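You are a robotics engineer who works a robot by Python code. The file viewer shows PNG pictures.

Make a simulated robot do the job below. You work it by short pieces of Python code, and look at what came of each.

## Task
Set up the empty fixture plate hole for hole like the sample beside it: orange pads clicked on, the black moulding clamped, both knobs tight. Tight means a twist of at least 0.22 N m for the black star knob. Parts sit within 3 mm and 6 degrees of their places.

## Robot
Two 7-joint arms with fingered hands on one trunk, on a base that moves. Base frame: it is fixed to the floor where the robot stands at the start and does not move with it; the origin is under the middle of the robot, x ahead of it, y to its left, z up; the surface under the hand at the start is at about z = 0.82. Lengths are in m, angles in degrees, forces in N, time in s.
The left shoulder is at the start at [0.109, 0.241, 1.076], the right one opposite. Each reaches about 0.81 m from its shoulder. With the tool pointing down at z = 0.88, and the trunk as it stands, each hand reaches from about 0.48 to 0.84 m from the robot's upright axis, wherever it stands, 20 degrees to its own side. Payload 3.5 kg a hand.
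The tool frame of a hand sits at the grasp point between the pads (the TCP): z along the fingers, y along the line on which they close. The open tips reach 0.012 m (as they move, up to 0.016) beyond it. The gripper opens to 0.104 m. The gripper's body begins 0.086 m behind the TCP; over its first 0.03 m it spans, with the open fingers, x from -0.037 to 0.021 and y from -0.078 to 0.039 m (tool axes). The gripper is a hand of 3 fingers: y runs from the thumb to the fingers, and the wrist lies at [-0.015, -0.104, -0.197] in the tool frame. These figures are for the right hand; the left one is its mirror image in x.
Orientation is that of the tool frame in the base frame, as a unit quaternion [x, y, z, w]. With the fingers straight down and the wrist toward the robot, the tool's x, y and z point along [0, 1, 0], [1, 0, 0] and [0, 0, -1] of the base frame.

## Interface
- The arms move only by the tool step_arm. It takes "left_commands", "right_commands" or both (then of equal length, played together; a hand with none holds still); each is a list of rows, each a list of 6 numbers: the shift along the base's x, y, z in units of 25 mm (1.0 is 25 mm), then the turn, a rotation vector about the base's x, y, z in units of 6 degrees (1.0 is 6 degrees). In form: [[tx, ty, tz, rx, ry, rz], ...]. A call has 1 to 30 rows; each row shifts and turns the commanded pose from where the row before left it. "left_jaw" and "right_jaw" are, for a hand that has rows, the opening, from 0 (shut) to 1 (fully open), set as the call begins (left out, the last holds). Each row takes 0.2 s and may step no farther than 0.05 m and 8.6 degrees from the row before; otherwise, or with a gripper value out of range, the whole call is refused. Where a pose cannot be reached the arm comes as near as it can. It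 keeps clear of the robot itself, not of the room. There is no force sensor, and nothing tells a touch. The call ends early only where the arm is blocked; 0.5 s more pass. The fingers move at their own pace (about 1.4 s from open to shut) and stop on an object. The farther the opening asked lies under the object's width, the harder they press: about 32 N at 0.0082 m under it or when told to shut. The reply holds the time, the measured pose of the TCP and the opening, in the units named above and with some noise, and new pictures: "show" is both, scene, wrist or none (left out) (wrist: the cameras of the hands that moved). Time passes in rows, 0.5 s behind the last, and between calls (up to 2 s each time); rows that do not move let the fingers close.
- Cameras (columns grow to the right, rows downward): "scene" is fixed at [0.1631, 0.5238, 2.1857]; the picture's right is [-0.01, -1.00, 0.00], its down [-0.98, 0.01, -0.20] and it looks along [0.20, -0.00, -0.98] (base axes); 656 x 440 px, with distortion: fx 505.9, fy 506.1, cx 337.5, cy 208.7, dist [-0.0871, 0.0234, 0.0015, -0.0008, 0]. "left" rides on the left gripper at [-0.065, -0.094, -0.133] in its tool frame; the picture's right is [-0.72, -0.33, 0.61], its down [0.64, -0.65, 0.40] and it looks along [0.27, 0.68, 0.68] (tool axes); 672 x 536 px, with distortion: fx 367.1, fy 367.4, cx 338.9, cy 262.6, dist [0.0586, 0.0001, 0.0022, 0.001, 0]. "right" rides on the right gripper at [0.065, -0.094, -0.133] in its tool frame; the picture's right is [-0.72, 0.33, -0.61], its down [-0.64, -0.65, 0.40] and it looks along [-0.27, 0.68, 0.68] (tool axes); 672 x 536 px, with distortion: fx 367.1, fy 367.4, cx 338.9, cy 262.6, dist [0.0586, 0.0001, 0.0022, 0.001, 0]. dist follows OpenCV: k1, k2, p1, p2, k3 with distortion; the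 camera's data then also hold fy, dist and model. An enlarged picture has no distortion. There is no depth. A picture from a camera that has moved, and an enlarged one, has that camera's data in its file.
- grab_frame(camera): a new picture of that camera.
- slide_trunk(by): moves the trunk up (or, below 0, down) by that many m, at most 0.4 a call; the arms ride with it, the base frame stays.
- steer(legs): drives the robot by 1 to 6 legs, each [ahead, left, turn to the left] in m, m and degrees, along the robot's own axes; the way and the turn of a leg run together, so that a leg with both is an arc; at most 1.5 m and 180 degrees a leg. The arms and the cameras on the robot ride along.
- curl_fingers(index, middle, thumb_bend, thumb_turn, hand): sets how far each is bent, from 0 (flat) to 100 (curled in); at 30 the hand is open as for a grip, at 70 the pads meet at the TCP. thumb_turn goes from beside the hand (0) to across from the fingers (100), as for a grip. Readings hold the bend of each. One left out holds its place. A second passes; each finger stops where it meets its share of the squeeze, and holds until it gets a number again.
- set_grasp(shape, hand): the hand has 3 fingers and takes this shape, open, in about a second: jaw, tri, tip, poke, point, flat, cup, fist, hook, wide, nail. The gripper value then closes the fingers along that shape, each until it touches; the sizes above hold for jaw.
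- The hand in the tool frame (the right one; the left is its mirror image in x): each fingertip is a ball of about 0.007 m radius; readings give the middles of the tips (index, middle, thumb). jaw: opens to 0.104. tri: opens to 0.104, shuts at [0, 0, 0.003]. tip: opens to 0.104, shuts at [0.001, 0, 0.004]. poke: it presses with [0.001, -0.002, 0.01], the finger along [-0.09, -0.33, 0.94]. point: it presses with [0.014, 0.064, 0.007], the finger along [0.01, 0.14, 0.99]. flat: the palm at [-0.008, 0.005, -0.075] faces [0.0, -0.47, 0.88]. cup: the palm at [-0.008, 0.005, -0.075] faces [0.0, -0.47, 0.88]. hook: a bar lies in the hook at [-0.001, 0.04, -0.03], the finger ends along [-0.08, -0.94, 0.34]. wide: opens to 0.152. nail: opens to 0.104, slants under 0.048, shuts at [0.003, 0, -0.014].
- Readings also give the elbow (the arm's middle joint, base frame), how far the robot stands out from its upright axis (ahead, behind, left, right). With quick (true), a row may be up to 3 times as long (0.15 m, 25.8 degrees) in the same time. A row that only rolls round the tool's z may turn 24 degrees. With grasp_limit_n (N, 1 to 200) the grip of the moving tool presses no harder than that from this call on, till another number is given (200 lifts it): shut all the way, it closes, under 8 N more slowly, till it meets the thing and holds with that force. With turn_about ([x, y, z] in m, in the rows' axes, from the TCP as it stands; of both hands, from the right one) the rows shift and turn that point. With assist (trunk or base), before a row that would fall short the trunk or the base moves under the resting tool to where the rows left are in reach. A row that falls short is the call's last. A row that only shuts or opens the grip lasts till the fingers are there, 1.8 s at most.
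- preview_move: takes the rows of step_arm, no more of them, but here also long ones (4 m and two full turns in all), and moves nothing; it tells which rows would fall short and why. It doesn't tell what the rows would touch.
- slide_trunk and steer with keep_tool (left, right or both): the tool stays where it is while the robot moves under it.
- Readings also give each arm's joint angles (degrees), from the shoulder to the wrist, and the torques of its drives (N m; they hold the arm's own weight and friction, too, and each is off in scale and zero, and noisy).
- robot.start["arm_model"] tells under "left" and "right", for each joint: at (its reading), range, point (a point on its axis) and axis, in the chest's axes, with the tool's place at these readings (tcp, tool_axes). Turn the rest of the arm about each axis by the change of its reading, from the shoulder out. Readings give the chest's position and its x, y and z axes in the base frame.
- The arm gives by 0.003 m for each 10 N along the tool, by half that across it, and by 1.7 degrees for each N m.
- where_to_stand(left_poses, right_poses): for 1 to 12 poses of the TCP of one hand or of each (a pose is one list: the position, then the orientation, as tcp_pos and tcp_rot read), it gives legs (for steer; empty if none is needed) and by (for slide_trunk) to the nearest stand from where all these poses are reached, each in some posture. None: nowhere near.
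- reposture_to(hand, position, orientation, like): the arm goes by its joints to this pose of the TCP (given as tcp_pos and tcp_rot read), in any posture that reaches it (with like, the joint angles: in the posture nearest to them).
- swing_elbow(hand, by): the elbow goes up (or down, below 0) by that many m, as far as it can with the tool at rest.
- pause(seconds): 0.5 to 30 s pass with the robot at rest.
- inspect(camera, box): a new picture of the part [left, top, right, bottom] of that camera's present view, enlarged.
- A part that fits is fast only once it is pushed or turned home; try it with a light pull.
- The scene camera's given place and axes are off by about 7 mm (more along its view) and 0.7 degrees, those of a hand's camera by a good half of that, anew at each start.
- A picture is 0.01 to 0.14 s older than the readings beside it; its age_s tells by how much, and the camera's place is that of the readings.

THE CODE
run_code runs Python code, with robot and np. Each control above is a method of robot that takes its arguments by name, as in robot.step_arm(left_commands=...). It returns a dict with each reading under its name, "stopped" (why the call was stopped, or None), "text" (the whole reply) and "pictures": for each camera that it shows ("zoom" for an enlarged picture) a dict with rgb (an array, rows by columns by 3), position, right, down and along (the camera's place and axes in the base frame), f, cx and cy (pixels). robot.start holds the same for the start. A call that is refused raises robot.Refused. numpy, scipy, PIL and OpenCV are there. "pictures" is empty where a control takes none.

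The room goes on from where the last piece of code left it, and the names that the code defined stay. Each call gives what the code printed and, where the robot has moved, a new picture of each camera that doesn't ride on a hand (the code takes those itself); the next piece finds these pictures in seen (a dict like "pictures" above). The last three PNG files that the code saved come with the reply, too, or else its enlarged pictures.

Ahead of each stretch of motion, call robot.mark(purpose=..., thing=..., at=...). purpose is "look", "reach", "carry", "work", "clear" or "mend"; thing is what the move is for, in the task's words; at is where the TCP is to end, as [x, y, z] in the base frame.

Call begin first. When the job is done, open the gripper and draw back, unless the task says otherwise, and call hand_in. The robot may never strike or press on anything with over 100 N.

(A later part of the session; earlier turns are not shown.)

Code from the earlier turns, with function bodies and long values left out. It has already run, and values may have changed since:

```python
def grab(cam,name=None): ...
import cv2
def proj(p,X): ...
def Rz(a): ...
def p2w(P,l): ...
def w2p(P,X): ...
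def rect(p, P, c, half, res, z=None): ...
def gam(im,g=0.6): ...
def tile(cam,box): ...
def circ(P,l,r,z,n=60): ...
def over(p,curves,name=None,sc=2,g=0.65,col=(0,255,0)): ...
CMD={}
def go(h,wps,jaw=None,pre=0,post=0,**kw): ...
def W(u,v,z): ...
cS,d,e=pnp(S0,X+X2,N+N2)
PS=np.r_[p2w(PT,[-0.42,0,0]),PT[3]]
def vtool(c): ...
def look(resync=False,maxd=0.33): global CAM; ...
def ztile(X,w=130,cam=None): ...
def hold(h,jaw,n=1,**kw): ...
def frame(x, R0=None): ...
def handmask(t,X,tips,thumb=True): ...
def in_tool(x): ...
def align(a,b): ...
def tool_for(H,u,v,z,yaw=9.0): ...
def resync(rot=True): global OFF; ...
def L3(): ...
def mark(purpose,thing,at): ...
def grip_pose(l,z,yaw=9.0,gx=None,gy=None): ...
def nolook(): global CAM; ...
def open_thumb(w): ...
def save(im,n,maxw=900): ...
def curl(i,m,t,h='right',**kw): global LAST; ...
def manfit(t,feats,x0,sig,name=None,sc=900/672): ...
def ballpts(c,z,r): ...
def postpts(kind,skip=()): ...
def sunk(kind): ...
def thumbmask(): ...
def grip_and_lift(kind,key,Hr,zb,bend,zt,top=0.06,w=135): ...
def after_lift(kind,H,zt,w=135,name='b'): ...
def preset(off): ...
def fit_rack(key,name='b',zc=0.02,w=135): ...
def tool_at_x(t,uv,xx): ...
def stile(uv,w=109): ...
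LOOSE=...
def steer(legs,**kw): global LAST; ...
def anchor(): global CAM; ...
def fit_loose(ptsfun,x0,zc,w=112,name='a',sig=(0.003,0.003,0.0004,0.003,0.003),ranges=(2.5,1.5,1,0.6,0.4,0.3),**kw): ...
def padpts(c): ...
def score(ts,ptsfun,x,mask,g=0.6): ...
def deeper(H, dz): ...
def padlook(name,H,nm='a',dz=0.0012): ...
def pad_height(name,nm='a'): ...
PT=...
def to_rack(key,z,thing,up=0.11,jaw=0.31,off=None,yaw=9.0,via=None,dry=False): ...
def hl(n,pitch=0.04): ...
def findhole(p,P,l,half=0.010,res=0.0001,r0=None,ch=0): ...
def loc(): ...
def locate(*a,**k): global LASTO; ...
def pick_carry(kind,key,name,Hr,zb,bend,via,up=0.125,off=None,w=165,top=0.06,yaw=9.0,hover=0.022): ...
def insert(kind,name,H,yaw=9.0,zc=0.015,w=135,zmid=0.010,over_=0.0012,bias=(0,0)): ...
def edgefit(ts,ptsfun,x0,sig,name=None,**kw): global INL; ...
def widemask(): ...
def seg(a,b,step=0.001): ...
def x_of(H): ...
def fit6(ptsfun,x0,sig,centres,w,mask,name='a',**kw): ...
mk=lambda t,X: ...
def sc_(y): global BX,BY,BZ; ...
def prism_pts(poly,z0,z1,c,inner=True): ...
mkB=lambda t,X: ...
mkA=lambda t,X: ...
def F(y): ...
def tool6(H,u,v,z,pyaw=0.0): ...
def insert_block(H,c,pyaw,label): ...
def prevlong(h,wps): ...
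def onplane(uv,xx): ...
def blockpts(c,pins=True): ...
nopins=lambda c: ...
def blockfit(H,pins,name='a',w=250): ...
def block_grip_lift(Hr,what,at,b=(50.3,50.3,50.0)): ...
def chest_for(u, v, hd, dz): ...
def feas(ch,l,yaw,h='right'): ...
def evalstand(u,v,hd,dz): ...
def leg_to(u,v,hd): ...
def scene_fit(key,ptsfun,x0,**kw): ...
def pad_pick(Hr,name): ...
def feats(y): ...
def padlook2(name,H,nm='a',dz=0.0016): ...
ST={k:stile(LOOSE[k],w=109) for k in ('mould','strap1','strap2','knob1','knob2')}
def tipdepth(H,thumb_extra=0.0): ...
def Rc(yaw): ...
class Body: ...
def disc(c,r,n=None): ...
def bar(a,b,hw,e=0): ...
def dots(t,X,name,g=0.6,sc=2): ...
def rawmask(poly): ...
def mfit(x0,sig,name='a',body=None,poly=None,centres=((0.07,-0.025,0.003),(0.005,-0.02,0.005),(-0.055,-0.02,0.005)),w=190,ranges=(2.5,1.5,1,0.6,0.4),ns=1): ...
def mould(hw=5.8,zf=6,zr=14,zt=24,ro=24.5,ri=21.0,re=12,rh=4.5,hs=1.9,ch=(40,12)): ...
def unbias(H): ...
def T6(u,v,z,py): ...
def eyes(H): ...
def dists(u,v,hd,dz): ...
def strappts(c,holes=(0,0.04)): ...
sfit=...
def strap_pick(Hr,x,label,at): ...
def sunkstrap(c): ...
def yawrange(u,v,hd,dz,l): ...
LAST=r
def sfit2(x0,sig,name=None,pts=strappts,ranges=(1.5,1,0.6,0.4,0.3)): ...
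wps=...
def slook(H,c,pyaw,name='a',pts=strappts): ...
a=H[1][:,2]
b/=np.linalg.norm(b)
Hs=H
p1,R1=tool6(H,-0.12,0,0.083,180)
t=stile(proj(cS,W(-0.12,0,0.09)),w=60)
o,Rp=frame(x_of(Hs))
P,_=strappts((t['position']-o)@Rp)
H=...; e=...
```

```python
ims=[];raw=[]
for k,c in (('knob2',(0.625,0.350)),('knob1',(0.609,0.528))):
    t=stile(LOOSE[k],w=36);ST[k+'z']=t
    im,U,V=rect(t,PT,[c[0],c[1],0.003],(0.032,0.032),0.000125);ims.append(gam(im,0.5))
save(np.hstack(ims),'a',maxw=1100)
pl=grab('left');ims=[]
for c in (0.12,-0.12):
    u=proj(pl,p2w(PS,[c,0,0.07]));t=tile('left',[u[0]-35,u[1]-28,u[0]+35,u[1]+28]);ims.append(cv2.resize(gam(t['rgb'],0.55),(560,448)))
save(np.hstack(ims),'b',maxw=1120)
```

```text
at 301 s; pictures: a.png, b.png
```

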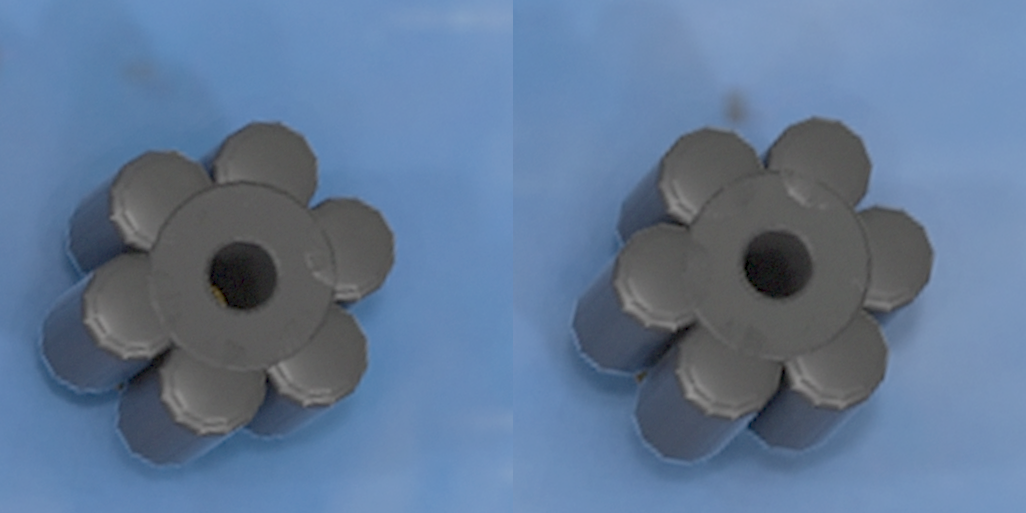

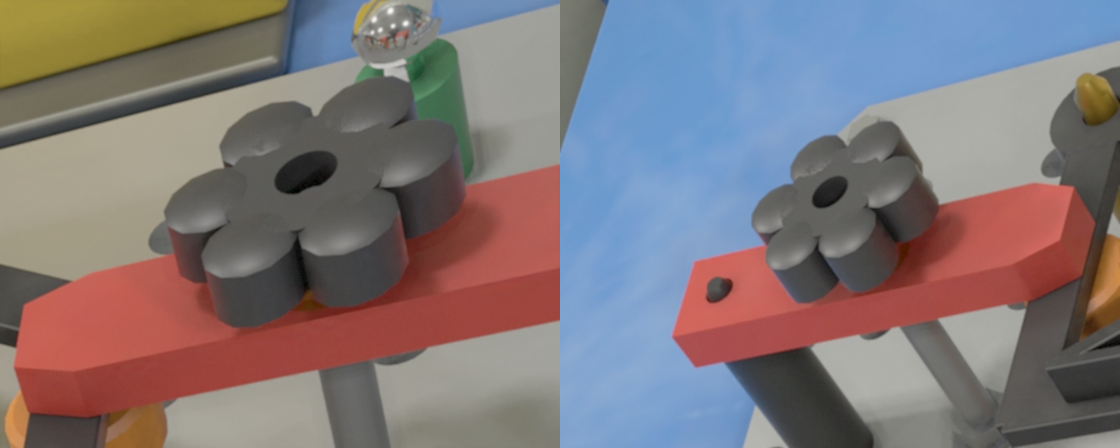

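```python
def knobpts_f(rl=0.0065,Rl=0.0135,z0=0.008,z1=0.022,rhub=0.012,rh=0.0043,ch=0.0008,hole=True):
    cs=np.array([[Rl*np.cos(a),Rl*np.sin(a)] for a in np.radians(np.arange(6)*60)]);cache={}
    def inside(S,m=0.00012):
        d=np.linalg.norm(S[...,None,:2]-cs,axis=-1).min(-1);r=np.hypot(S[...,0],S[...,1]);z=S[...,2]
        return (((d<rl-m-np.clip(z-(z1-ch),0,1))&(z>z0+m)&(z<z1-m))|((r<rhub-m)&(z>z0+m)&(z<z1-m)))
    def f(c):
        key=tuple(np.round(c/0.002))
        if key in cache: return cache[key]
        P=[];T=[];a=np.linspace(0,2*np.pi,44,endpoint=False);ca,sa=np.cos(a),np.sin(a)
        for q in cs:
            az=np.arctan2(c[1]-q[1],c[0]-q[0]);far=np.cos(a-az)<0
            for z,k,r in((z0,~far,rl),(z1-ch*0.6,far,rl-ch*0.3)):
                P.append(np.c_[q[0]+r*ca,q[1]+r*sa,np.full(44,z)][k]);T.append(np.c_[-sa,ca,0*a][k])
            zs=np.arange(z0+0.0005,z1-ch,0.0009)
            for sg in(1,-1):
                b=az+sg*np.arccos(rl/np.linalg.norm(c[:2]-q));P.append(np.c_[np.full(len(zs),q[0]+rl*np.cos(b)),np.full(len(zs),q[1]+rl*np.sin(b)),zs]);T.append(np.tile([0,0,1.],(len(zs),1)))
        P=np.vstack(P);T=np.vstack(T);d=c-P;d/=np.linalg.norm(d,axis=1,keepdims=True)
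        s=np.r_[-np.arange(0.002,0.05,0.0005),np.arange(0.001,0.05,0.0005)]
        k=~inside(P[:,None]+d[:,None]*s[None,:,None],0.0003).any(1);P,T=P[k],T[k]
        if hole:
            a=np.linspace(0,2*np.pi,30,endpoint=False);P=np.vstack([P,np.c_[rh*np.cos(a),rh*np.sin(a),np.full(30,z1)]]);T=np.vstack([T,np.c_[-np.sin(a),np.cos(a),0*a]])
        cache[key]=(P,T);return P,T
    return f
KP=knobpts_f()
sg=[0.003,0.003,0.0001,0.001,0.001,0.1]
xk2=edgefit(ST['knob2z'],KP,[0.6232,0.3474,-0.02,0,0,np.radians(15)],sg,ranges=(1.5,1,0.6,0.4),ns=3,name='a')
xk1=edgefit(ST['knob1z'],KP,[0.6099,0.5268,-0.02,0,0,np.radians(5)],sg,ranges=(1.5,1,0.6,0.4),ns=3,name='b')
p=W(-0.12,0,0.095)
prevlong('right',[(p,189),(p,200),(p,140),(p,80),(p,20),(p,0),(p,-20),(p,-40)])
```

```text
fit mm [623.81 347.91 -20.01] tilt deg [-0.03  0.01 15.81] inl 0.54 243 sd [0.06 0.05 0.1 ] [0.06 0.06 0.13]
fit mm [610.55 527.46 -20.02] tilt deg [-0.04  0.    5.81] inl 0.55 238 sd [0.06 0.06 0.1 ] [0.06 0.06 0.13]
every row is in reach
right fingertips at the last pose, as now bent (base frame): [[0.284, 0.644, 0.929], [0.273, 0.631, 0.929], [0.256, 0.661, 0.929]]
at 301 s; pictures: scene, a.png, b.png
```

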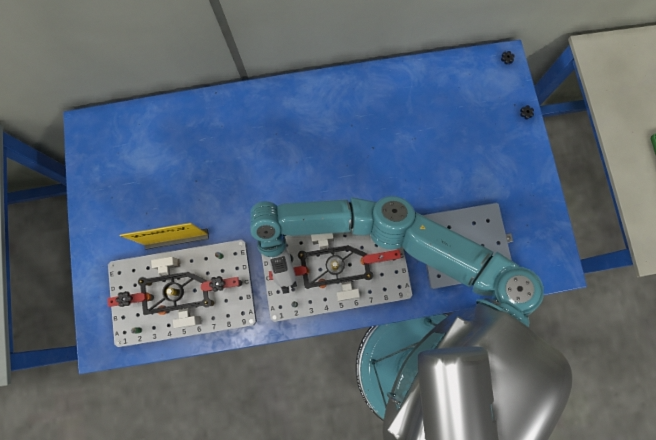

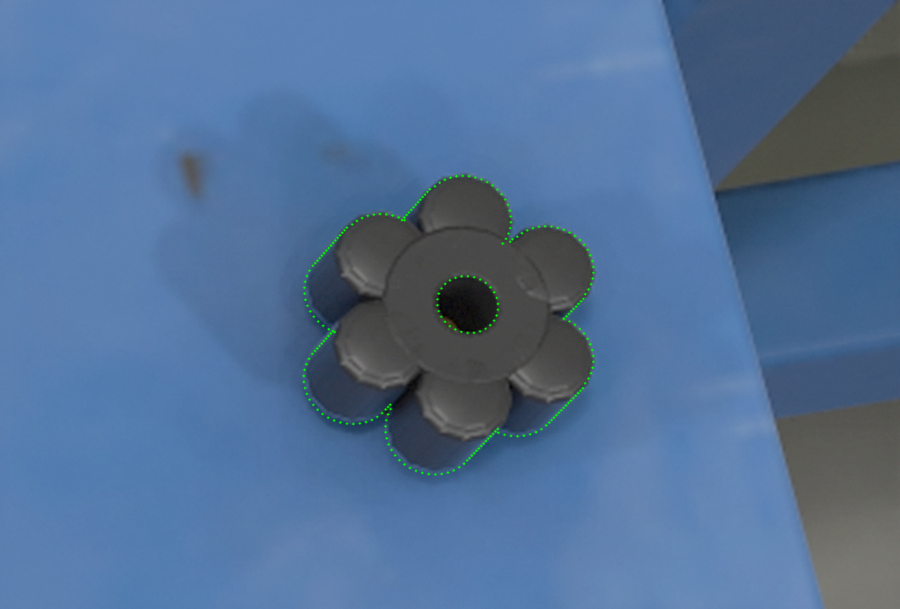

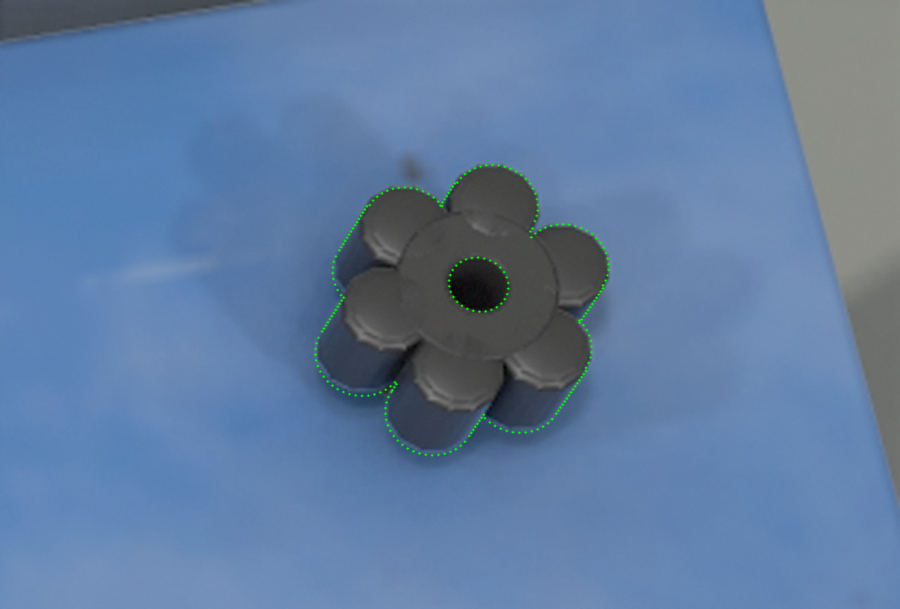

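```python
l=L3();yk=np.degrees(xk2[5])+90+3-81;pg,Rg=grip_pose(xk2,0.022,yk,gx=-0.0007,gy=0)
wps=[(W(l[0],l[1],0.102),None,0.02),(W(-0.07,0.06,0.122),172,0.04),(W(0.25,0.22,0.12),95,0.045),(W(xk2[0]-0.03,xk2[1]-0.015,0.075),yk+3,0.045),(pg+[0,0,0.025],Rg,0.03),(pg,Rg,0.015)]
prevlong('right',wps+[(pg-[0,0,0.024],None)])
mark('clear','red strap on C2',W(l[0],l[1],0.102));hold('right',0.475,n=2)
go('right',wps[:1],quiet=True)
look();x=sfit([-0.12,0,0.052,0,0,np.pi],[0.002,0.002,0.0002,0.1,0.1,0.05],name=None,pts=sunkstrap)
# the stud, for later
t=ztile(W(-0.12,0,0.072),w=112,cam=CAM);over(t,[circ(PT,[-0.12,0],0.0029,0.0805),circ(PT,[-0.12,0],0.004,0.079),circ(PT,[-0.12,0],0.0046,0.064)],'b')
if np.linalg.norm(x[:3]-[-0.12,0,0.052])<0.0015:
    mark('reach','black star knob for C2',pg-[0,0,0.0235])
    go('right',wps[1:])
    nolook();x=fit_loose(KP,xk2,0.014,w=135,name='a',sig=(0.003,0.003,0.0007,0.003,0.003,0.05),ranges=(3,2,1.2,0.6,0.4,0.3));Hr=in_tool(x)
```

```text
every row is in reach
right fingertips at the last pose, as now bent (base frame): [[0.739, -0.02, 0.832], [0.747, -0.035, 0.832], [0.712, -0.039, 0.832]]
t 302.9 tcp(plate) mm [-121.2   -3.3   64.2] read-cmd mm [-0.4  1.4 -2.3] deg [-0.14 -0.11  0.02] w 0.0484
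   tips [[0.0075, 0.0327, 0.004], [-0.011, 0.0308, 0.0037], [0.0002, -0.0332, 0.0026]] q [86.0, 3.8, -66.5, 47.1, 100.9, -98.1, -91.3] tq [15.0, -0.56, 4.21, 2.12, 0.56, -0.07, -0.08] chestz 1.1507
6 holes d [ 2.19 -0.69  1.75] [ 0.021  0.041 -0.042] e mm 0.009 r 5.231
visual tcp(plate) mm [-120.5    -0.95  100.5 ] ypr [-169.14    0.63   -0.33] vis-cmd(plate) mm [-0.7   2.17 -1.5 ]
fit mm [-119.67    0.86   52.28] tilt deg [  2.6    0.24 179.56] inl 0.92 322 sd [0.04 0.08 0.14] [0.11 0.2  0.12]
t 309.1 tcp(plate) mm [622.2 349.1  20.1] read-cmd mm [ 1.2  1.2 -1.9] deg [-0.06 -0.1   0.34] w 0.0484
   tips [[0.0075, 0.0327, 0.004], [-0.011, 0.0308, 0.0037], [0.0002, -0.0332, 0.0026]] q [81.0, 113.2, -105.3, 67.5, 138.8, -31.7, -43.4] tq [-1.29, 5.72, 4.87, -1.77, 0.24, 0.41, 0.03] chestz 1.1532
read tcp(plate) mm [622.47 348.    20.09] ypr [27.94 -0.04 -0.03] read-cmd(plate) [-0.68  0.32 -1.91]
fit mm [622.9  350.02 -21.64] tilt deg [-0.05  0.15 15.16] inl 0.69 184 sd [0.06 0.21 0.25] [0.15 0.15 0.15]
in tool mm [-1.03  1.74 41.73] axis [-0.0033  0.0006 -1.    ]
at 309 s; pictures: scene, b.png, a.png
```

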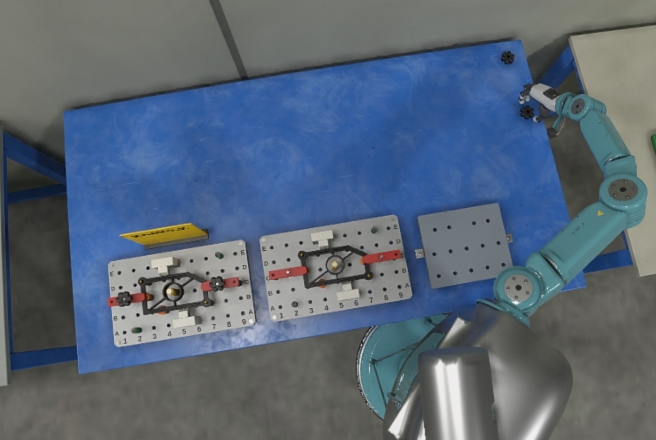

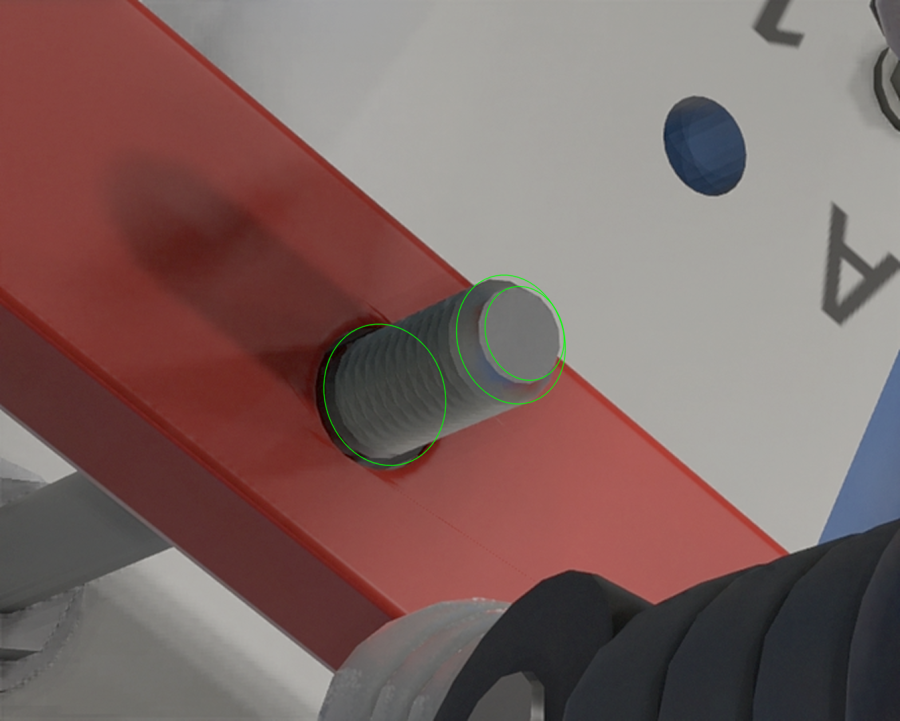

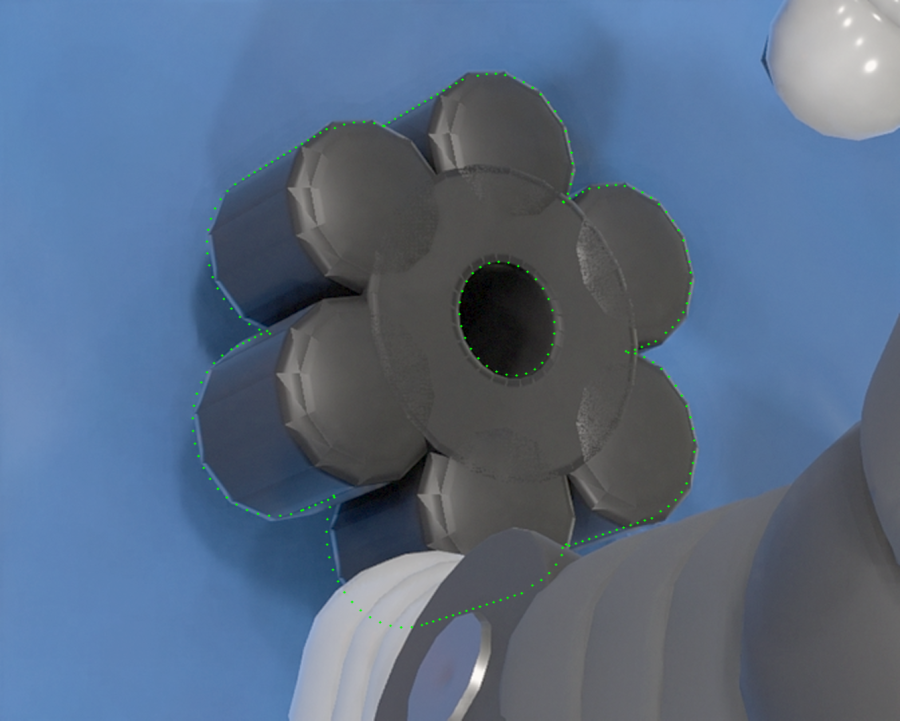

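```python
def knobpts_f(ph=0,rl=0.0065,Rl=0.0135,z0=0.008,z1=0.022,rhub=0.012,rh=0.0043,ch=0.0006,hole=True,zb=0.0002):
    cs=np.array([[Rl*np.cos(a),Rl*np.sin(a)] for a in np.radians(np.arange(6)*60)]);cache={}
    an=np.radians(np.arange(12)*30+ph);vx=np.c_[np.cos(an),np.sin(an)];nr=np.c_[np.cos(an+np.pi/12),np.sin(an+np.pi/12)];ap=rl*np.cos(np.pi/12)
    def inside(S,m):
        d=((S[...,None,:2]-cs)@nr.T).max(-1).min(-1);r=np.hypot(S[...,0],S[...,1]);z=S[...,2]
        return (((d<ap-m-np.clip(z-(z1-ch),0,1))&(z>z0+m)&(z<z1-m))|((r<rhub-m)&(z>z0+m)&(z<z1-m)))
    def f(c):
        key=tuple(np.round(c/0.003))
        if key in cache: return cache[key]
        P=[];T=[]
        for q in cs:
            fv=((c[:2]-q)@nr.T)>ap
            for i in range(12):
                a,b=vx[i],vx[(i+1)%12];E=[]
                if fv[i]:E.append(((*(q+rl*a),z0+zb),(*(q+rl*b),z0+zb)))
                else: r=rl-ch*0.35;E.append(((*(q+r*a),z1-ch*0.35),(*(q+r*b),z1-ch*0.35)))
                if fv[i]!=fv[i-1]:E.append(((*(q+(rl-0.00005)*a),z0+0.0005),(*(q+(rl-0.00005)*a),z1-ch)))
                for e in E: p_,t_=seg(*e,step=0.0008);P.append(p_);T.append(t_)
        P=np.vstack(P);T=np.vstack(T);d=c-P;d/=np.linalg.norm(d,axis=1,keepdims=True)
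        s=np.r_[-np.arange(0.002,0.035,0.0006),np.arange(0.001,0.035,0.0006)]
        k=~inside(P[:,None]+d[:,None]*s[None,:,None],0.0002).any(1);P,T=P[k],T[k]
        if hole:
            a=np.linspace(0,2*np.pi,30,endpoint=False);P=np.vstack([P,np.c_[rh*np.cos(a),rh*np.sin(a),np.full(30,z1-0.0003)]]);T=np.vstack([T,np.c_[-np.sin(a),np.cos(a),0*a]])
        cache[key]=(P,T);return P,T
    return f
tk=ztile(W(x[0],x[1],-0.006),w=125,cam=CAM);tips=LAST['right_fingertips'];th=open_thumb(0);mk=lambda t,X:handmask(t,X,tips,th)
for ph in (0,15):
    for z0 in (0.008,0.0085,0.009):
        print(ph,z0,end=' ');xx=edgefit(tk,knobpts_f(ph,z0=z0),np.r_[x[:2]-[0.0003,0.001],-0.02,0,0,x[5]],(0.003,0.003,0.003,0.003,0.003,0.05),ranges=(1,0.6,0.4,0.3),mask=mk,ns=1,name=('a' if ph==0 else 'b') if z0==0.008 else None)
```

```text
0 0.008 fit mm [622.82 350.14 -21.69] tilt deg [-0.15  0.13 15.2 ] inl 0.65 197 sd [0.05 0.19 0.24] [0.16 0.15 0.13]
0 0.0085 fit mm [622.73 349.69 -21.32] tilt deg [-0.12  0.12 14.99] inl 0.73 196 sd [0.05 0.18 0.22] [0.16 0.15 0.13]
0 0.009 fit mm [622.71 349.05 -20.69] tilt deg [-0.22  0.02 15.31] inl 0.72 194 sd [0.05 0.18 0.23] [0.16 0.15 0.14]
15 0.008 fit mm [622.86 350.14 -21.79] tilt deg [-0.17  0.09 15.4 ] inl 0.6 202 sd [0.06 0.18 0.23] [0.16 0.15 0.14]
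15 0.0085 fit mm [622.79 349.58 -21.23] tilt deg [-0.14  0.03 15.24] inl 0.6 201 sd [0.05 0.18 0.23] [0.16 0.15 0.13]
15 0.009 fit mm [622.7  348.91 -20.45] tilt deg [-0.12  0.   15.16] inl 0.63 197 sd [0.06 0.2  0.25] [0.16 0.15 0.14]
at 309 s; pictures: a.png, b.png
```

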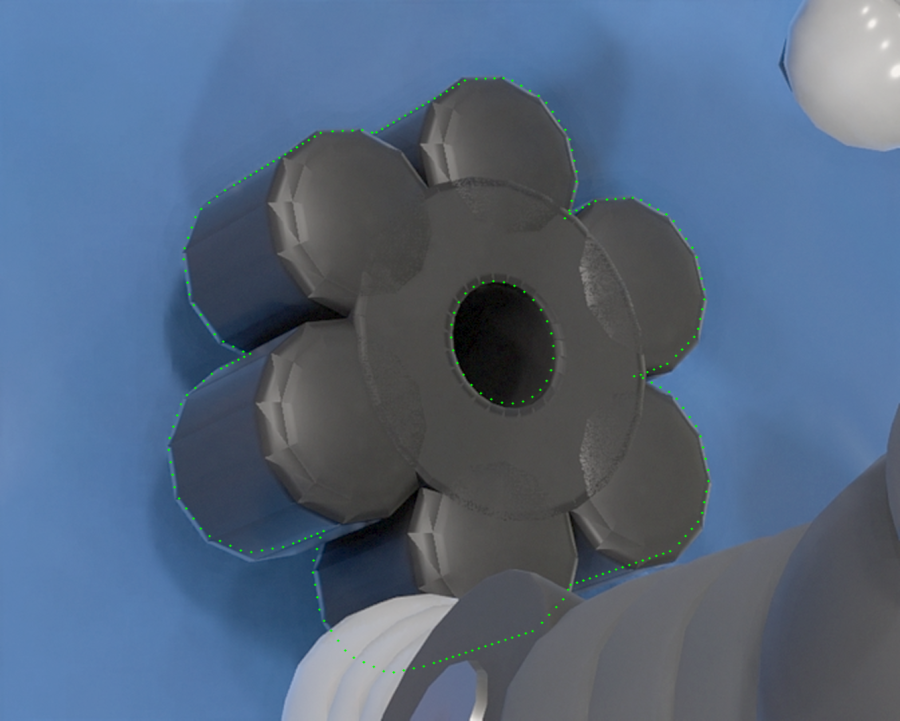

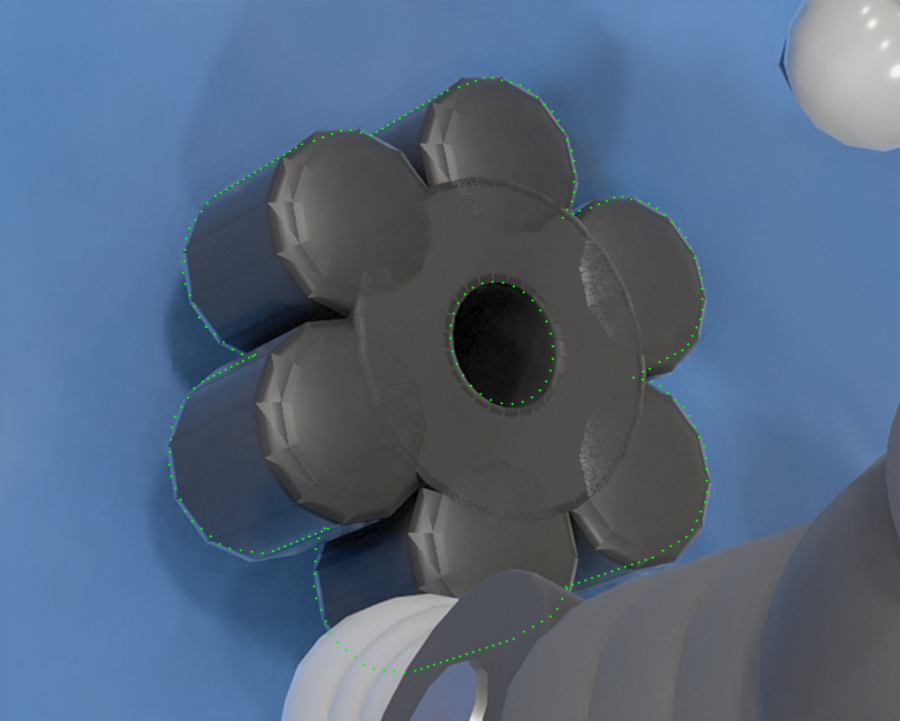

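```python
KP=knobpts_f(0,z0=0.0085)
def kphase(H):
    # angle of the notch axis against the tool's y, CCW from above, -30..30
    xa=H[1][:,0];a=np.degrees(np.arctan2(xa[0],xa[1]));return (a+30+30)%60-30
def kfit(x0,sig,name=None,ranges=(2.5,1.5,1,0.6,0.4,0.3),w=130,**kw):
    o,R=frame(x0);t=ztile(o+R[:,2]*0.014,w=w,cam=CAM);tips=LAST['right_fingertips'];th=open_thumb(0)
    return edgefit(t,KP,x0,sig,ranges=ranges,mask=lambda t,X:handmask(t,X,tips,th),name=name,**kw)
def knob_pick(x,label,at):
    x=kfit(x,(0.003,0.003,0.0004,0.003,0.003,0.05));Hr=deeper(in_tool(x),-0.0003);ph=kphase(Hr);print('phase',ph)
    d=CMD['right'][1]@(Hr[0]-[-0.0007,0,0.0185]);p1=CMD['right'][0]+d;R1=Rz(np.radians(ph+3))@CMD['right'][1]
    go('right',[(p1+[0,0,0.015],R1,0.008),(p1,None,0.006)],quiet=True)
    nolook();x=kfit(x,(0.003,0.003,0.0004,0.003,0.003,0.05),name='a');Hr=deeper(in_tool(x),-0.0003);print('phase',kphase(Hr))
    if np.linalg.norm(Hr[0][:2]-[-0.0007,0])>0.0016 or abs(Hr[0][2]-0.0185)>0.002:
        d=CMD['right'][1]@(Hr[0]-[-0.0007,0,0.0185]);go('right',[(CMD['right'][0]+d,None,0.004)],quiet=True)
        nolook();x=kfit(x,(0.003,0.003,0.0004,0.003,0.003,0.05),name='a');Hr=deeper(in_tool(x),-0.0003)
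    curl(57.8,58.5,61.2)
    mark('carry',label,at)
    p0=CMD['right'][0];go('right',[(p0+[0,0,0.012],None,0.008),(p0+[0,0,0.05],None,0.025)])
    nolook();x=kfit(x_of(Hr),[0.003,0.003,0.002,0.15,0.15,0.15],name='b');H=in_tool(x);print('phase',kphase(H));return H
H=knob_pick(np.r_[0.6226,0.349,-0.02,0,0,np.radians(15.1)],'black star knob onto the stud in C2',W(-0.12,0,0.095))
```

```text
fit mm [622.7  348.97 -20.11] tilt deg [-0.25  0.13 15.35] inl 0.63 195 sd [0.05 0.16 0.22] [0.16 0.15 0.14]
in tool mm [-0.51  0.81 40.2 ] axis [-0.0042  0.0041 -1.    ]
phase -3.583409447898916
read tcp(plate) mm [619.32 349.54  -0.49] ypr [27.41 -0.08 -0.04] read-cmd(plate) [-3.33  1.35 -1.09]
fit mm [621.95 350.39 -20.13] tilt deg [-0.49  0.25 15.18] inl 0.7 181 sd [0.05 0.17 0.19] [0.15 0.15 0.14]
in tool mm [-2.74 -0.05 19.65] axis [-0.0076  0.0082 -0.9999]
phase -3.2338086210489223
read tcp(plate) mm [621.38 350.44  -1.66] ypr [27.37 -0.08 -0.03] read-cmd(plate) [-3.15  1.89 -1.41]
fit mm [621.79 350.97 -20.03] tilt deg [-0.78  0.37 15.35] inl 0.72 185 sd [0.05 0.17 0.19] [0.15 0.15 0.15]
in tool mm [-0.55  0.35 18.37] axis [-0.0109  0.0123 -0.9999]
t 312.0 tcp(plate) mm [621.5 350.9  -1.8] read-cmd mm [ 1.8  3.3 -1.6] deg [-0.06 -0.1   0.35] w 0.0314
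   tips [[0.0055, 0.0248, 0.0041], [-0.0113, 0.0227, 0.0045], [0.0024, -0.0219, 0.0027]] q [85.0, 111.3, -111.4, 65.9, 141.1, -29.4, -45.8] tq [-0.22, 4.2, 4.87, -2.07, 0.31, 0.38, -0.05] chestz 1.1531
   bend [56.0, 57.0, 59.0, 100.0] None
t 313.1 tcp(plate) mm [622.6 349.3  48.4] read-cmd mm [ 0.4  2.  -1.4] deg [-0.22 -0.14  0.35] w 0.031
   tips [[0.0055, 0.0248, 0.0041], [-0.0113, 0.0227, 0.0045], [0.0024, -0.0219, 0.0027]] q [76.8, 115.5, -98.5, 69.6, 135.2, -34.1, -38.9] tq [-0.76, 6.77, 5.06, -2.16, 0.39, 0.4, -0.09] chestz 1.1532
read tcp(plate) mm [622.49 348.44  48.19] ypr [27.39 -0.02 -0.1 ] read-cmd(plate) [-2.05 -0.11 -1.56]
fit mm [621.87 348.6   31.23] tilt deg [-3.    0.24 14.18] inl 0.72 160 sd [0.09 0.32 0.29] [0.32 0.29 0.2 ]
in tool mm [ 0.57  0.34 16.96] axis [-0.0223  0.0487 -0.9986]
phase -4.2330562737786295
at 313 s; pictures: scene, a.png, b.png
```

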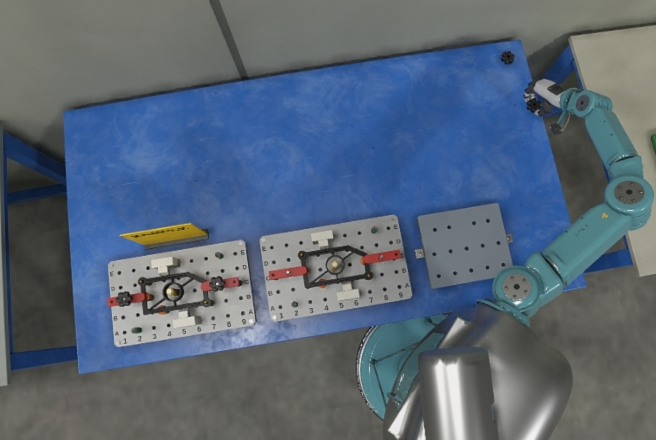

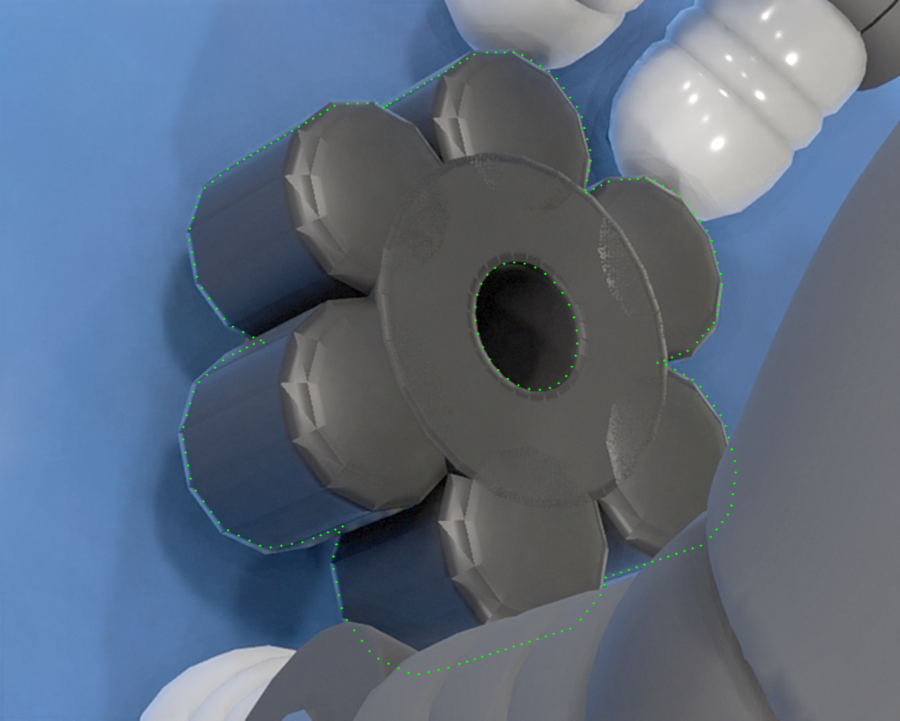

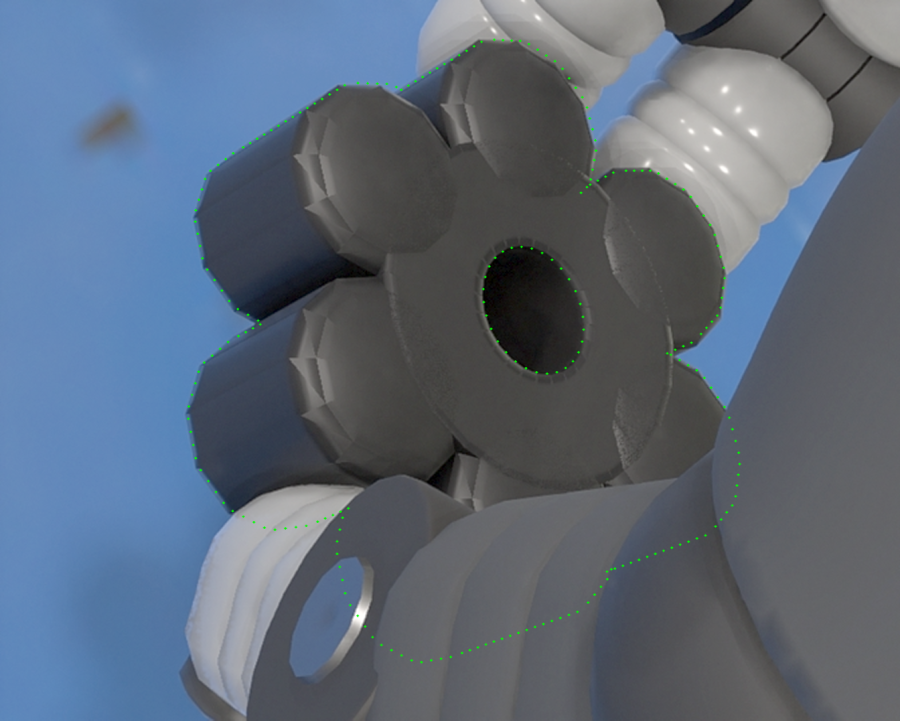

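```python
def KPm(c):
    P,T=KP(c);return P,T
for z0,ch in ((0.008,0.0006),(0.0085,0.0006),(0.008,0.0002),(0.0085,0.0002),(0.009,0.0002)):
    K=knobpts_f(0,z0=z0,ch=ch,rl=0.00645)
    print('z0',z0,'ch',ch)
    xx=edgefit(tk,K,np.r_[0.6226,0.349,-0.02,0,0,np.radians(15.1)],(0.003,0.003,0.003,0.15,0.15,0.05),ranges=(1,0.6,0.4,0.3),mask=mk,ns=1)
    o,R=frame(x_of(H));t=ztile(o+R[:,2]*0.014,w=130,cam=CAM);tips2=LAST['right_fingertips'];th2=open_thumb(0)
    xx=edgefit(t,K,x_of(H),(0.003,0.003,0.003,0.15,0.15,0.05),ranges=(1,0.6,0.4,0.3),mask=lambda t,X:handmask(t,X,tips2,th2),ns=1);in_tool(xx)
```

```text
z0 0.008 ch 0.0006
fit mm [622.48 348.85 -20.52] tilt deg [-1.42  0.78 15.17] inl 0.69 197 sd [0.08 0.26 0.26] [0.35 0.28 0.17]
fit mm [621.87 350.51  29.44] tilt deg [-2.1   1.14 14.82] inl 0.68 162 sd [0.1  0.32 0.3 ] [0.35 0.34 0.21]
in tool mm [-0.03  2.15 18.75] axis [-0.0323  0.0289 -0.9991]
z0 0.0085 ch 0.0006
fit mm [622.48 348.23 -19.91] tilt deg [-1.92  0.66 15.4 ] inl 0.74 195 sd [0.09 0.26 0.27] [0.35 0.29 0.16]
fit mm [621.8  348.54  31.35] tilt deg [-2.91  0.32 14.23] inl 0.73 161 sd [0.09 0.32 0.3 ] [0.32 0.3  0.2 ]
in tool mm [ 0.65  0.3  16.84] axis [-0.0232  0.0467 -0.9986]
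z0 0.008 ch 0.0002
fit mm [622.46 348.95 -21.06] tilt deg [-2.29  1.09 15.22] inl 0.67 197 sd [0.09 0.28 0.28] [0.4  0.31 0.18]
fit mm [621.82 349.85  29.9 ] tilt deg [-3.01  1.16 14.49] inl 0.65 164 sd [0.11 0.41 0.38] [0.46 0.37 0.23]
in tool mm [ 0.23  1.54 18.29] axis [-0.0376  0.0438 -0.9983]
z0 0.0085 ch 0.0002
fit mm [622.38 348.65 -20.65] tilt deg [-1.92  1.29 15.26] inl 0.73 194 sd [0.08 0.29 0.3 ] [0.33 0.27 0.19]
fit mm [621.77 348.34  31.3 ] tilt deg [-3.59  0.43 14.19] inl 0.7 161 sd [0.1  0.37 0.34] [0.38 0.34 0.21]
in tool mm [ 0.75  0.12 16.89] axis [-0.0286  0.0574 -0.9979]
z0 0.009 ch 0.0002
fit mm [622.37 347.13 -19.07] tilt deg [-2.86  0.64 15.31] inl 0.73 196 sd [0.08 0.26 0.27] [0.31 0.27 0.16]
fit mm [621.76 346.88  32.61] tilt deg [-4.33 -0.22 14.17] inl 0.71 160 sd [0.09 0.31 0.29] [0.31 0.3  0.21]
in tool mm [ 1.22 -1.26 15.58] axis [-0.0219  0.0732 -0.9971]
at 313 s; pictures: 1588_zoom.png, 1590_zoom.png, 1592_zoom.png
```

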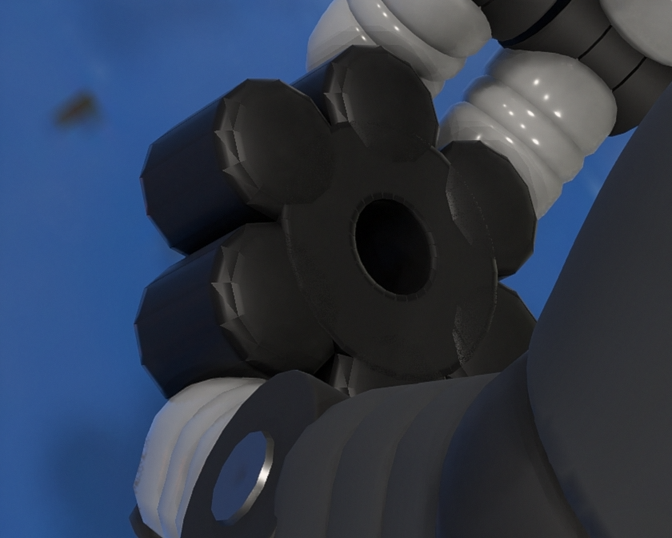

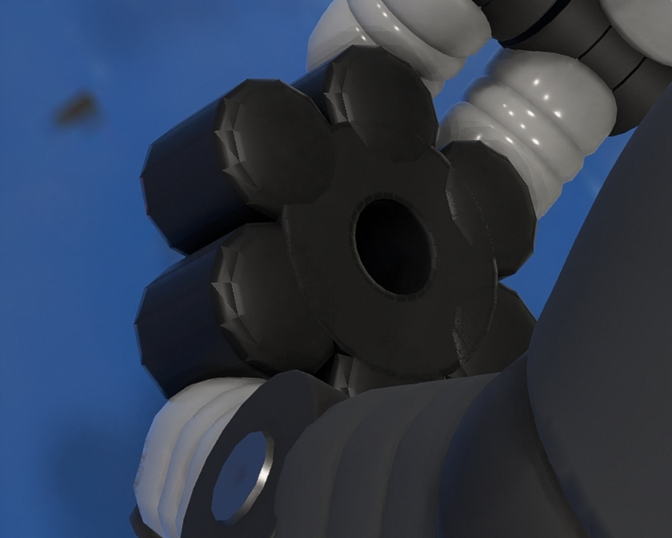

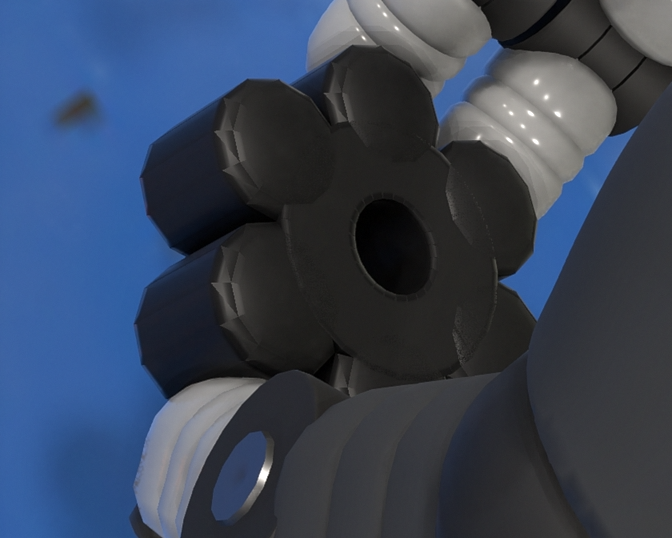

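```python
def kunbias(H):
    # keep the top's middle, take off the fit's known lean
    top=H[0]+H[1][:,2]*0.018;a=H[1][:,2];b=a-[-0.02,0.036,0];b/=np.linalg.norm(b);R=align(a,b)@H[1];return (top-b*0.018,R)
Hk=H;H=kunbias(H);print(H[0]*1000,H[1][:,2])
CMD['right']=list(vtool(CAM));l=L3()
def Rc(yaw): return tool_for(H,0,0,0,yaw)[1]
pe,Re=tool_for(H,-0.12,0,0.087,198);le=w2p(PT,pe)
wps=[(W(l[0]-0.04,l[1]-0.02,0.095),Rc(34),0.04),(W(0.25,0.22,0.13),Rc(100),0.045),(W(-0.07,0.05,0.13),Rc(185),0.045),(W(le[0],le[1],0.12),Re,0.025),(pe,Re,0.008)]
prevlong('right',wps+[(pe-[0,0,0.02],None)])
go('right',wps)
def klook(H,c,name='a'):
    look();x=kfit(x_of(H),[0.002,0.002,0.002,0.1,0.1,0.15],name=name);Hf=in_tool(x);H=kunbias(Hf);x=x_of(H)
    v=w2p(PT,CAM['position'])-(x[:3]+[0,0,0.016]);v/=v[2];e=x[:3]-[c,0,0];s=-(e[:2]@v[:2])/(v[:2]@v[:2])
    print('knob base',np.round(e*1000,2),'tilt',np.round(np.degrees(x[3:5]),1),'turn',round(np.degrees(x[5])%60,1),'phase',round(kphase(H),1),'| nearest to the axis on the ray',np.round((e+s*v)*1000,2),LAST['right_bend']);return H,e,e+s*v
H2,e,en=klook(H,-0.12)
```

```text
[ 0.2111  0.9847 16.982 ] [-0.0023  0.0127 -0.9999]
every row is in reach
right fingertips at the last pose, as now bent (base frame): [[0.249, 0.633, 0.92], [0.245, 0.65, 0.92], [0.291, 0.651, 0.92]]
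t 318.8 tcp(plate) mm [-121.2    1.6  103.7] read-cmd mm [ 0.3  0.9 -0.3] deg [-0.16 -0.12 -0.18] w 0.0308
   tips [[0.0055, 0.0248, 0.0041], [-0.0113, 0.0227, 0.0045], [0.0024, -0.0219, 0.0027]] q [91.5, -0.8, -65.9, 37.4, 102.9, -106.3, -99.3] tq [15.34, 0.09, 3.33, 2.01, 0.57, -0.08, 0.0] chestz 1.1518
6 holes d [ 0.7  -0.28  1.  ] [ 0.04  -0.008  0.084] e mm 0.012 r 5.239
visual tcp(plate) mm [-119.14    2.61  102.93] ypr [-162.09   -0.81    0.01] vis-cmd(plate) mm [ 1.22  1.45 -1.04]
fit mm [-118.84    2.68   86.18] tilt deg [   2.49   -0.16 -175.53] inl 0.71 160 sd [0.12 0.3  0.29] [0.31 0.27 0.18]
in tool mm [ 0.3  -0.26 16.75] axis [-0.0093  0.0567 -0.9984]
knob base [ 0.9   1.98 86.16] tilt [0.3 0.7] turn 4.5 phase -4.4 | nearest to the axis on the ray [-0.   0.  83.7] [56.0, 58.0, 59.0, 100.0]
at 319 s; pictures: scene, a.png
```

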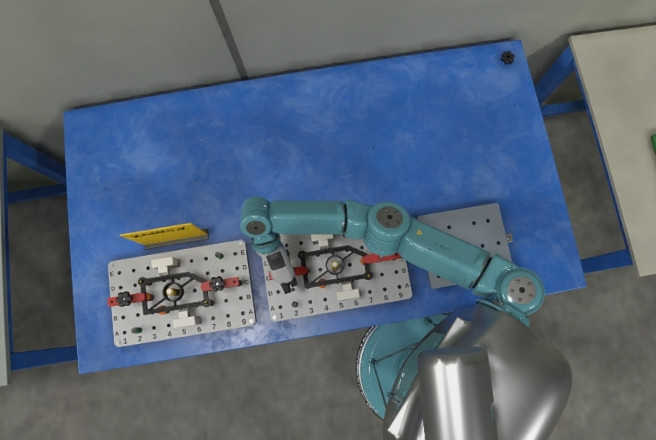

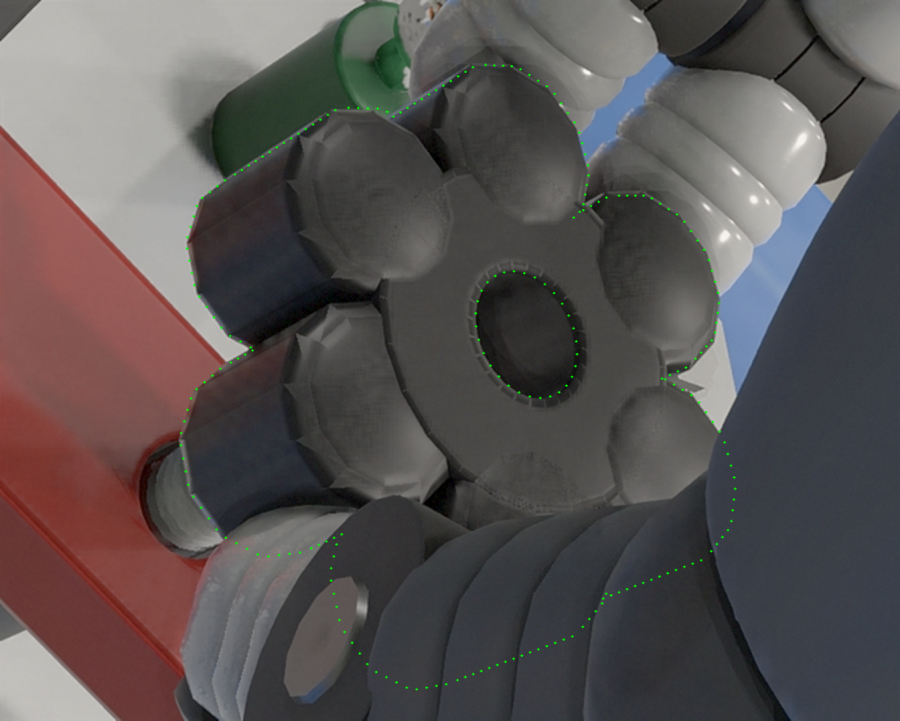

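```python
H=((H[0]+H2[0])/2,H[1])
resync();p1,R1=tool_for(H,-0.12,0,0.083,198)
go('right',[(p1,R1,0.002)],quiet=True)
H2,e,en=klook(H,-0.12)
```

```text
OFF [14.5  -2.92 -1.18]
6 holes d [0.76 1.69 0.42] [-0.071  0.083 -0.068] e mm 0.013 r 5.239
visual tcp(plate) mm [-119.31    1.48  100.41] ypr [-162.19   -0.83   -0.01] vis-cmd(plate) mm [0.86 0.6  0.54]
fit mm [-119.01    1.62   83.73] tilt deg [   2.58   -0.15 -175.64] inl 0.74 160 sd [0.12 0.3  0.29] [0.31 0.27 0.18]
in tool mm [ 0.33 -0.33 16.68] axis [-0.0096  0.0585 -0.9982]
knob base [ 0.74  0.93 83.71] tilt [0.4 0.7] turn 4.4 phase -4.4 | nearest to the axis on the ray [ 0.26 -0.12 82.41] [56.0, 58.0, 59.0, 100.0]
at 319 s; pictures: scene, a.png
```

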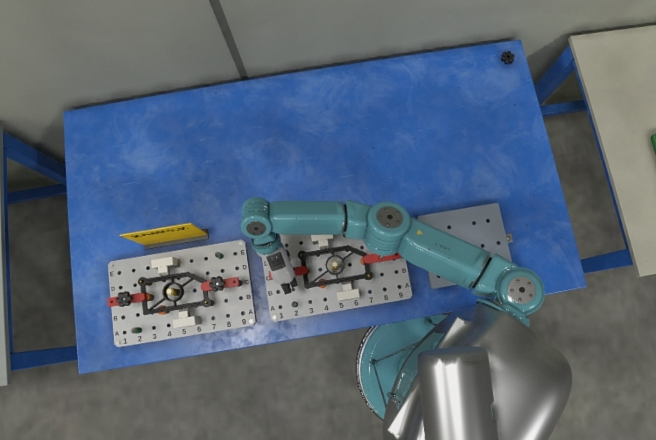

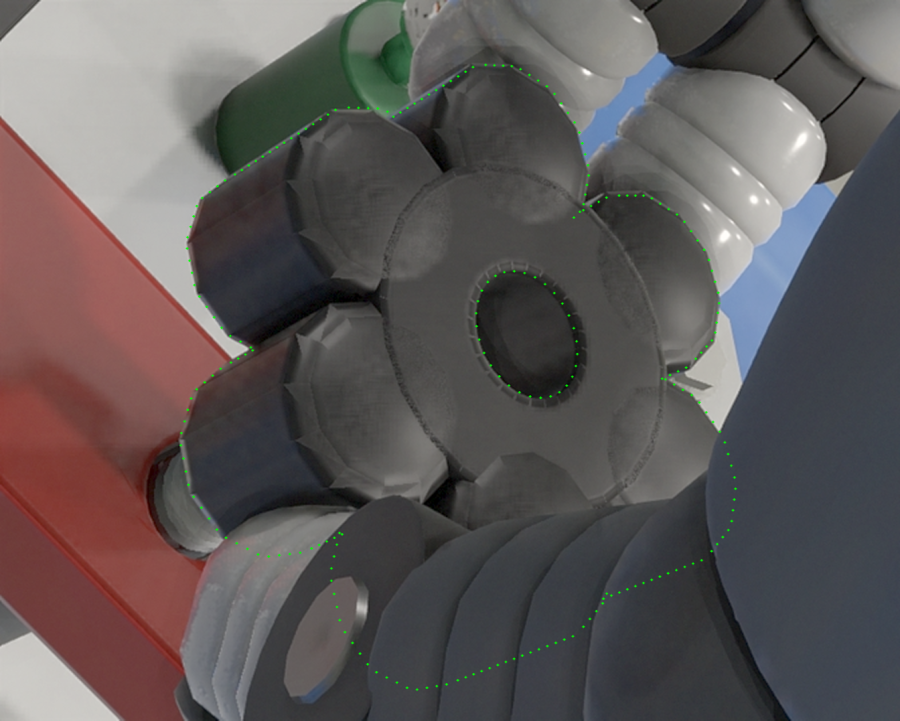

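```python
p0=CMD['right'][0]
go('right',[(p0+Rz(PT[3])@[-0.0007,-0.0006,-0.0015],None,0.002),(p0+Rz(PT[3])@[-0.0007,-0.0006,-0.006],None,0.002)])
H2,e,en=klook(H,-0.12)
```

```text
t 320.6 tcp(plate) mm [-120.7   -0.7   95.1] read-cmd mm [-1.  -0.3  1.2] deg [ 0.   -0.1   0.39] w 0.0308
   tips [[0.0055, 0.0248, 0.0041], [-0.0113, 0.0227, 0.0045], [0.0024, -0.0219, 0.0027]] q [90.8, -1.1, -66.1, 37.3, 102.4, -105.8, -99.9] tq [15.63, -0.98, 3.35, 1.74, 0.55, -0.24, -0.12] chestz 1.1518
6 holes d [2.81 0.47 0.04] [-0.011 -0.019 -0.015] e mm 0.012 r 5.24
visual tcp(plate) mm [-119.69    0.56   95.48] ypr [-161.68   -0.8    -0.01] vis-cmd(plate) mm [1.19 0.27 1.61]
fit mm [-119.5     0.34   78.44] tilt deg [   2.3    -0.07 -175.23] inl 0.74 159 sd [0.12 0.3  0.29] [0.31 0.28 0.19]
in tool mm [ 0.15  0.   17.04] axis [-0.0079  0.0535 -0.9985]
knob base [ 0.24 -0.36 78.43] tilt [0.1 0.7] turn 4.8 phase -4.5 | nearest to the axis on the ray [ 0.34 -0.15 78.69] [56.0, 58.0, 59.0, 100.0]
at 321 s; pictures: scene, a.png
```

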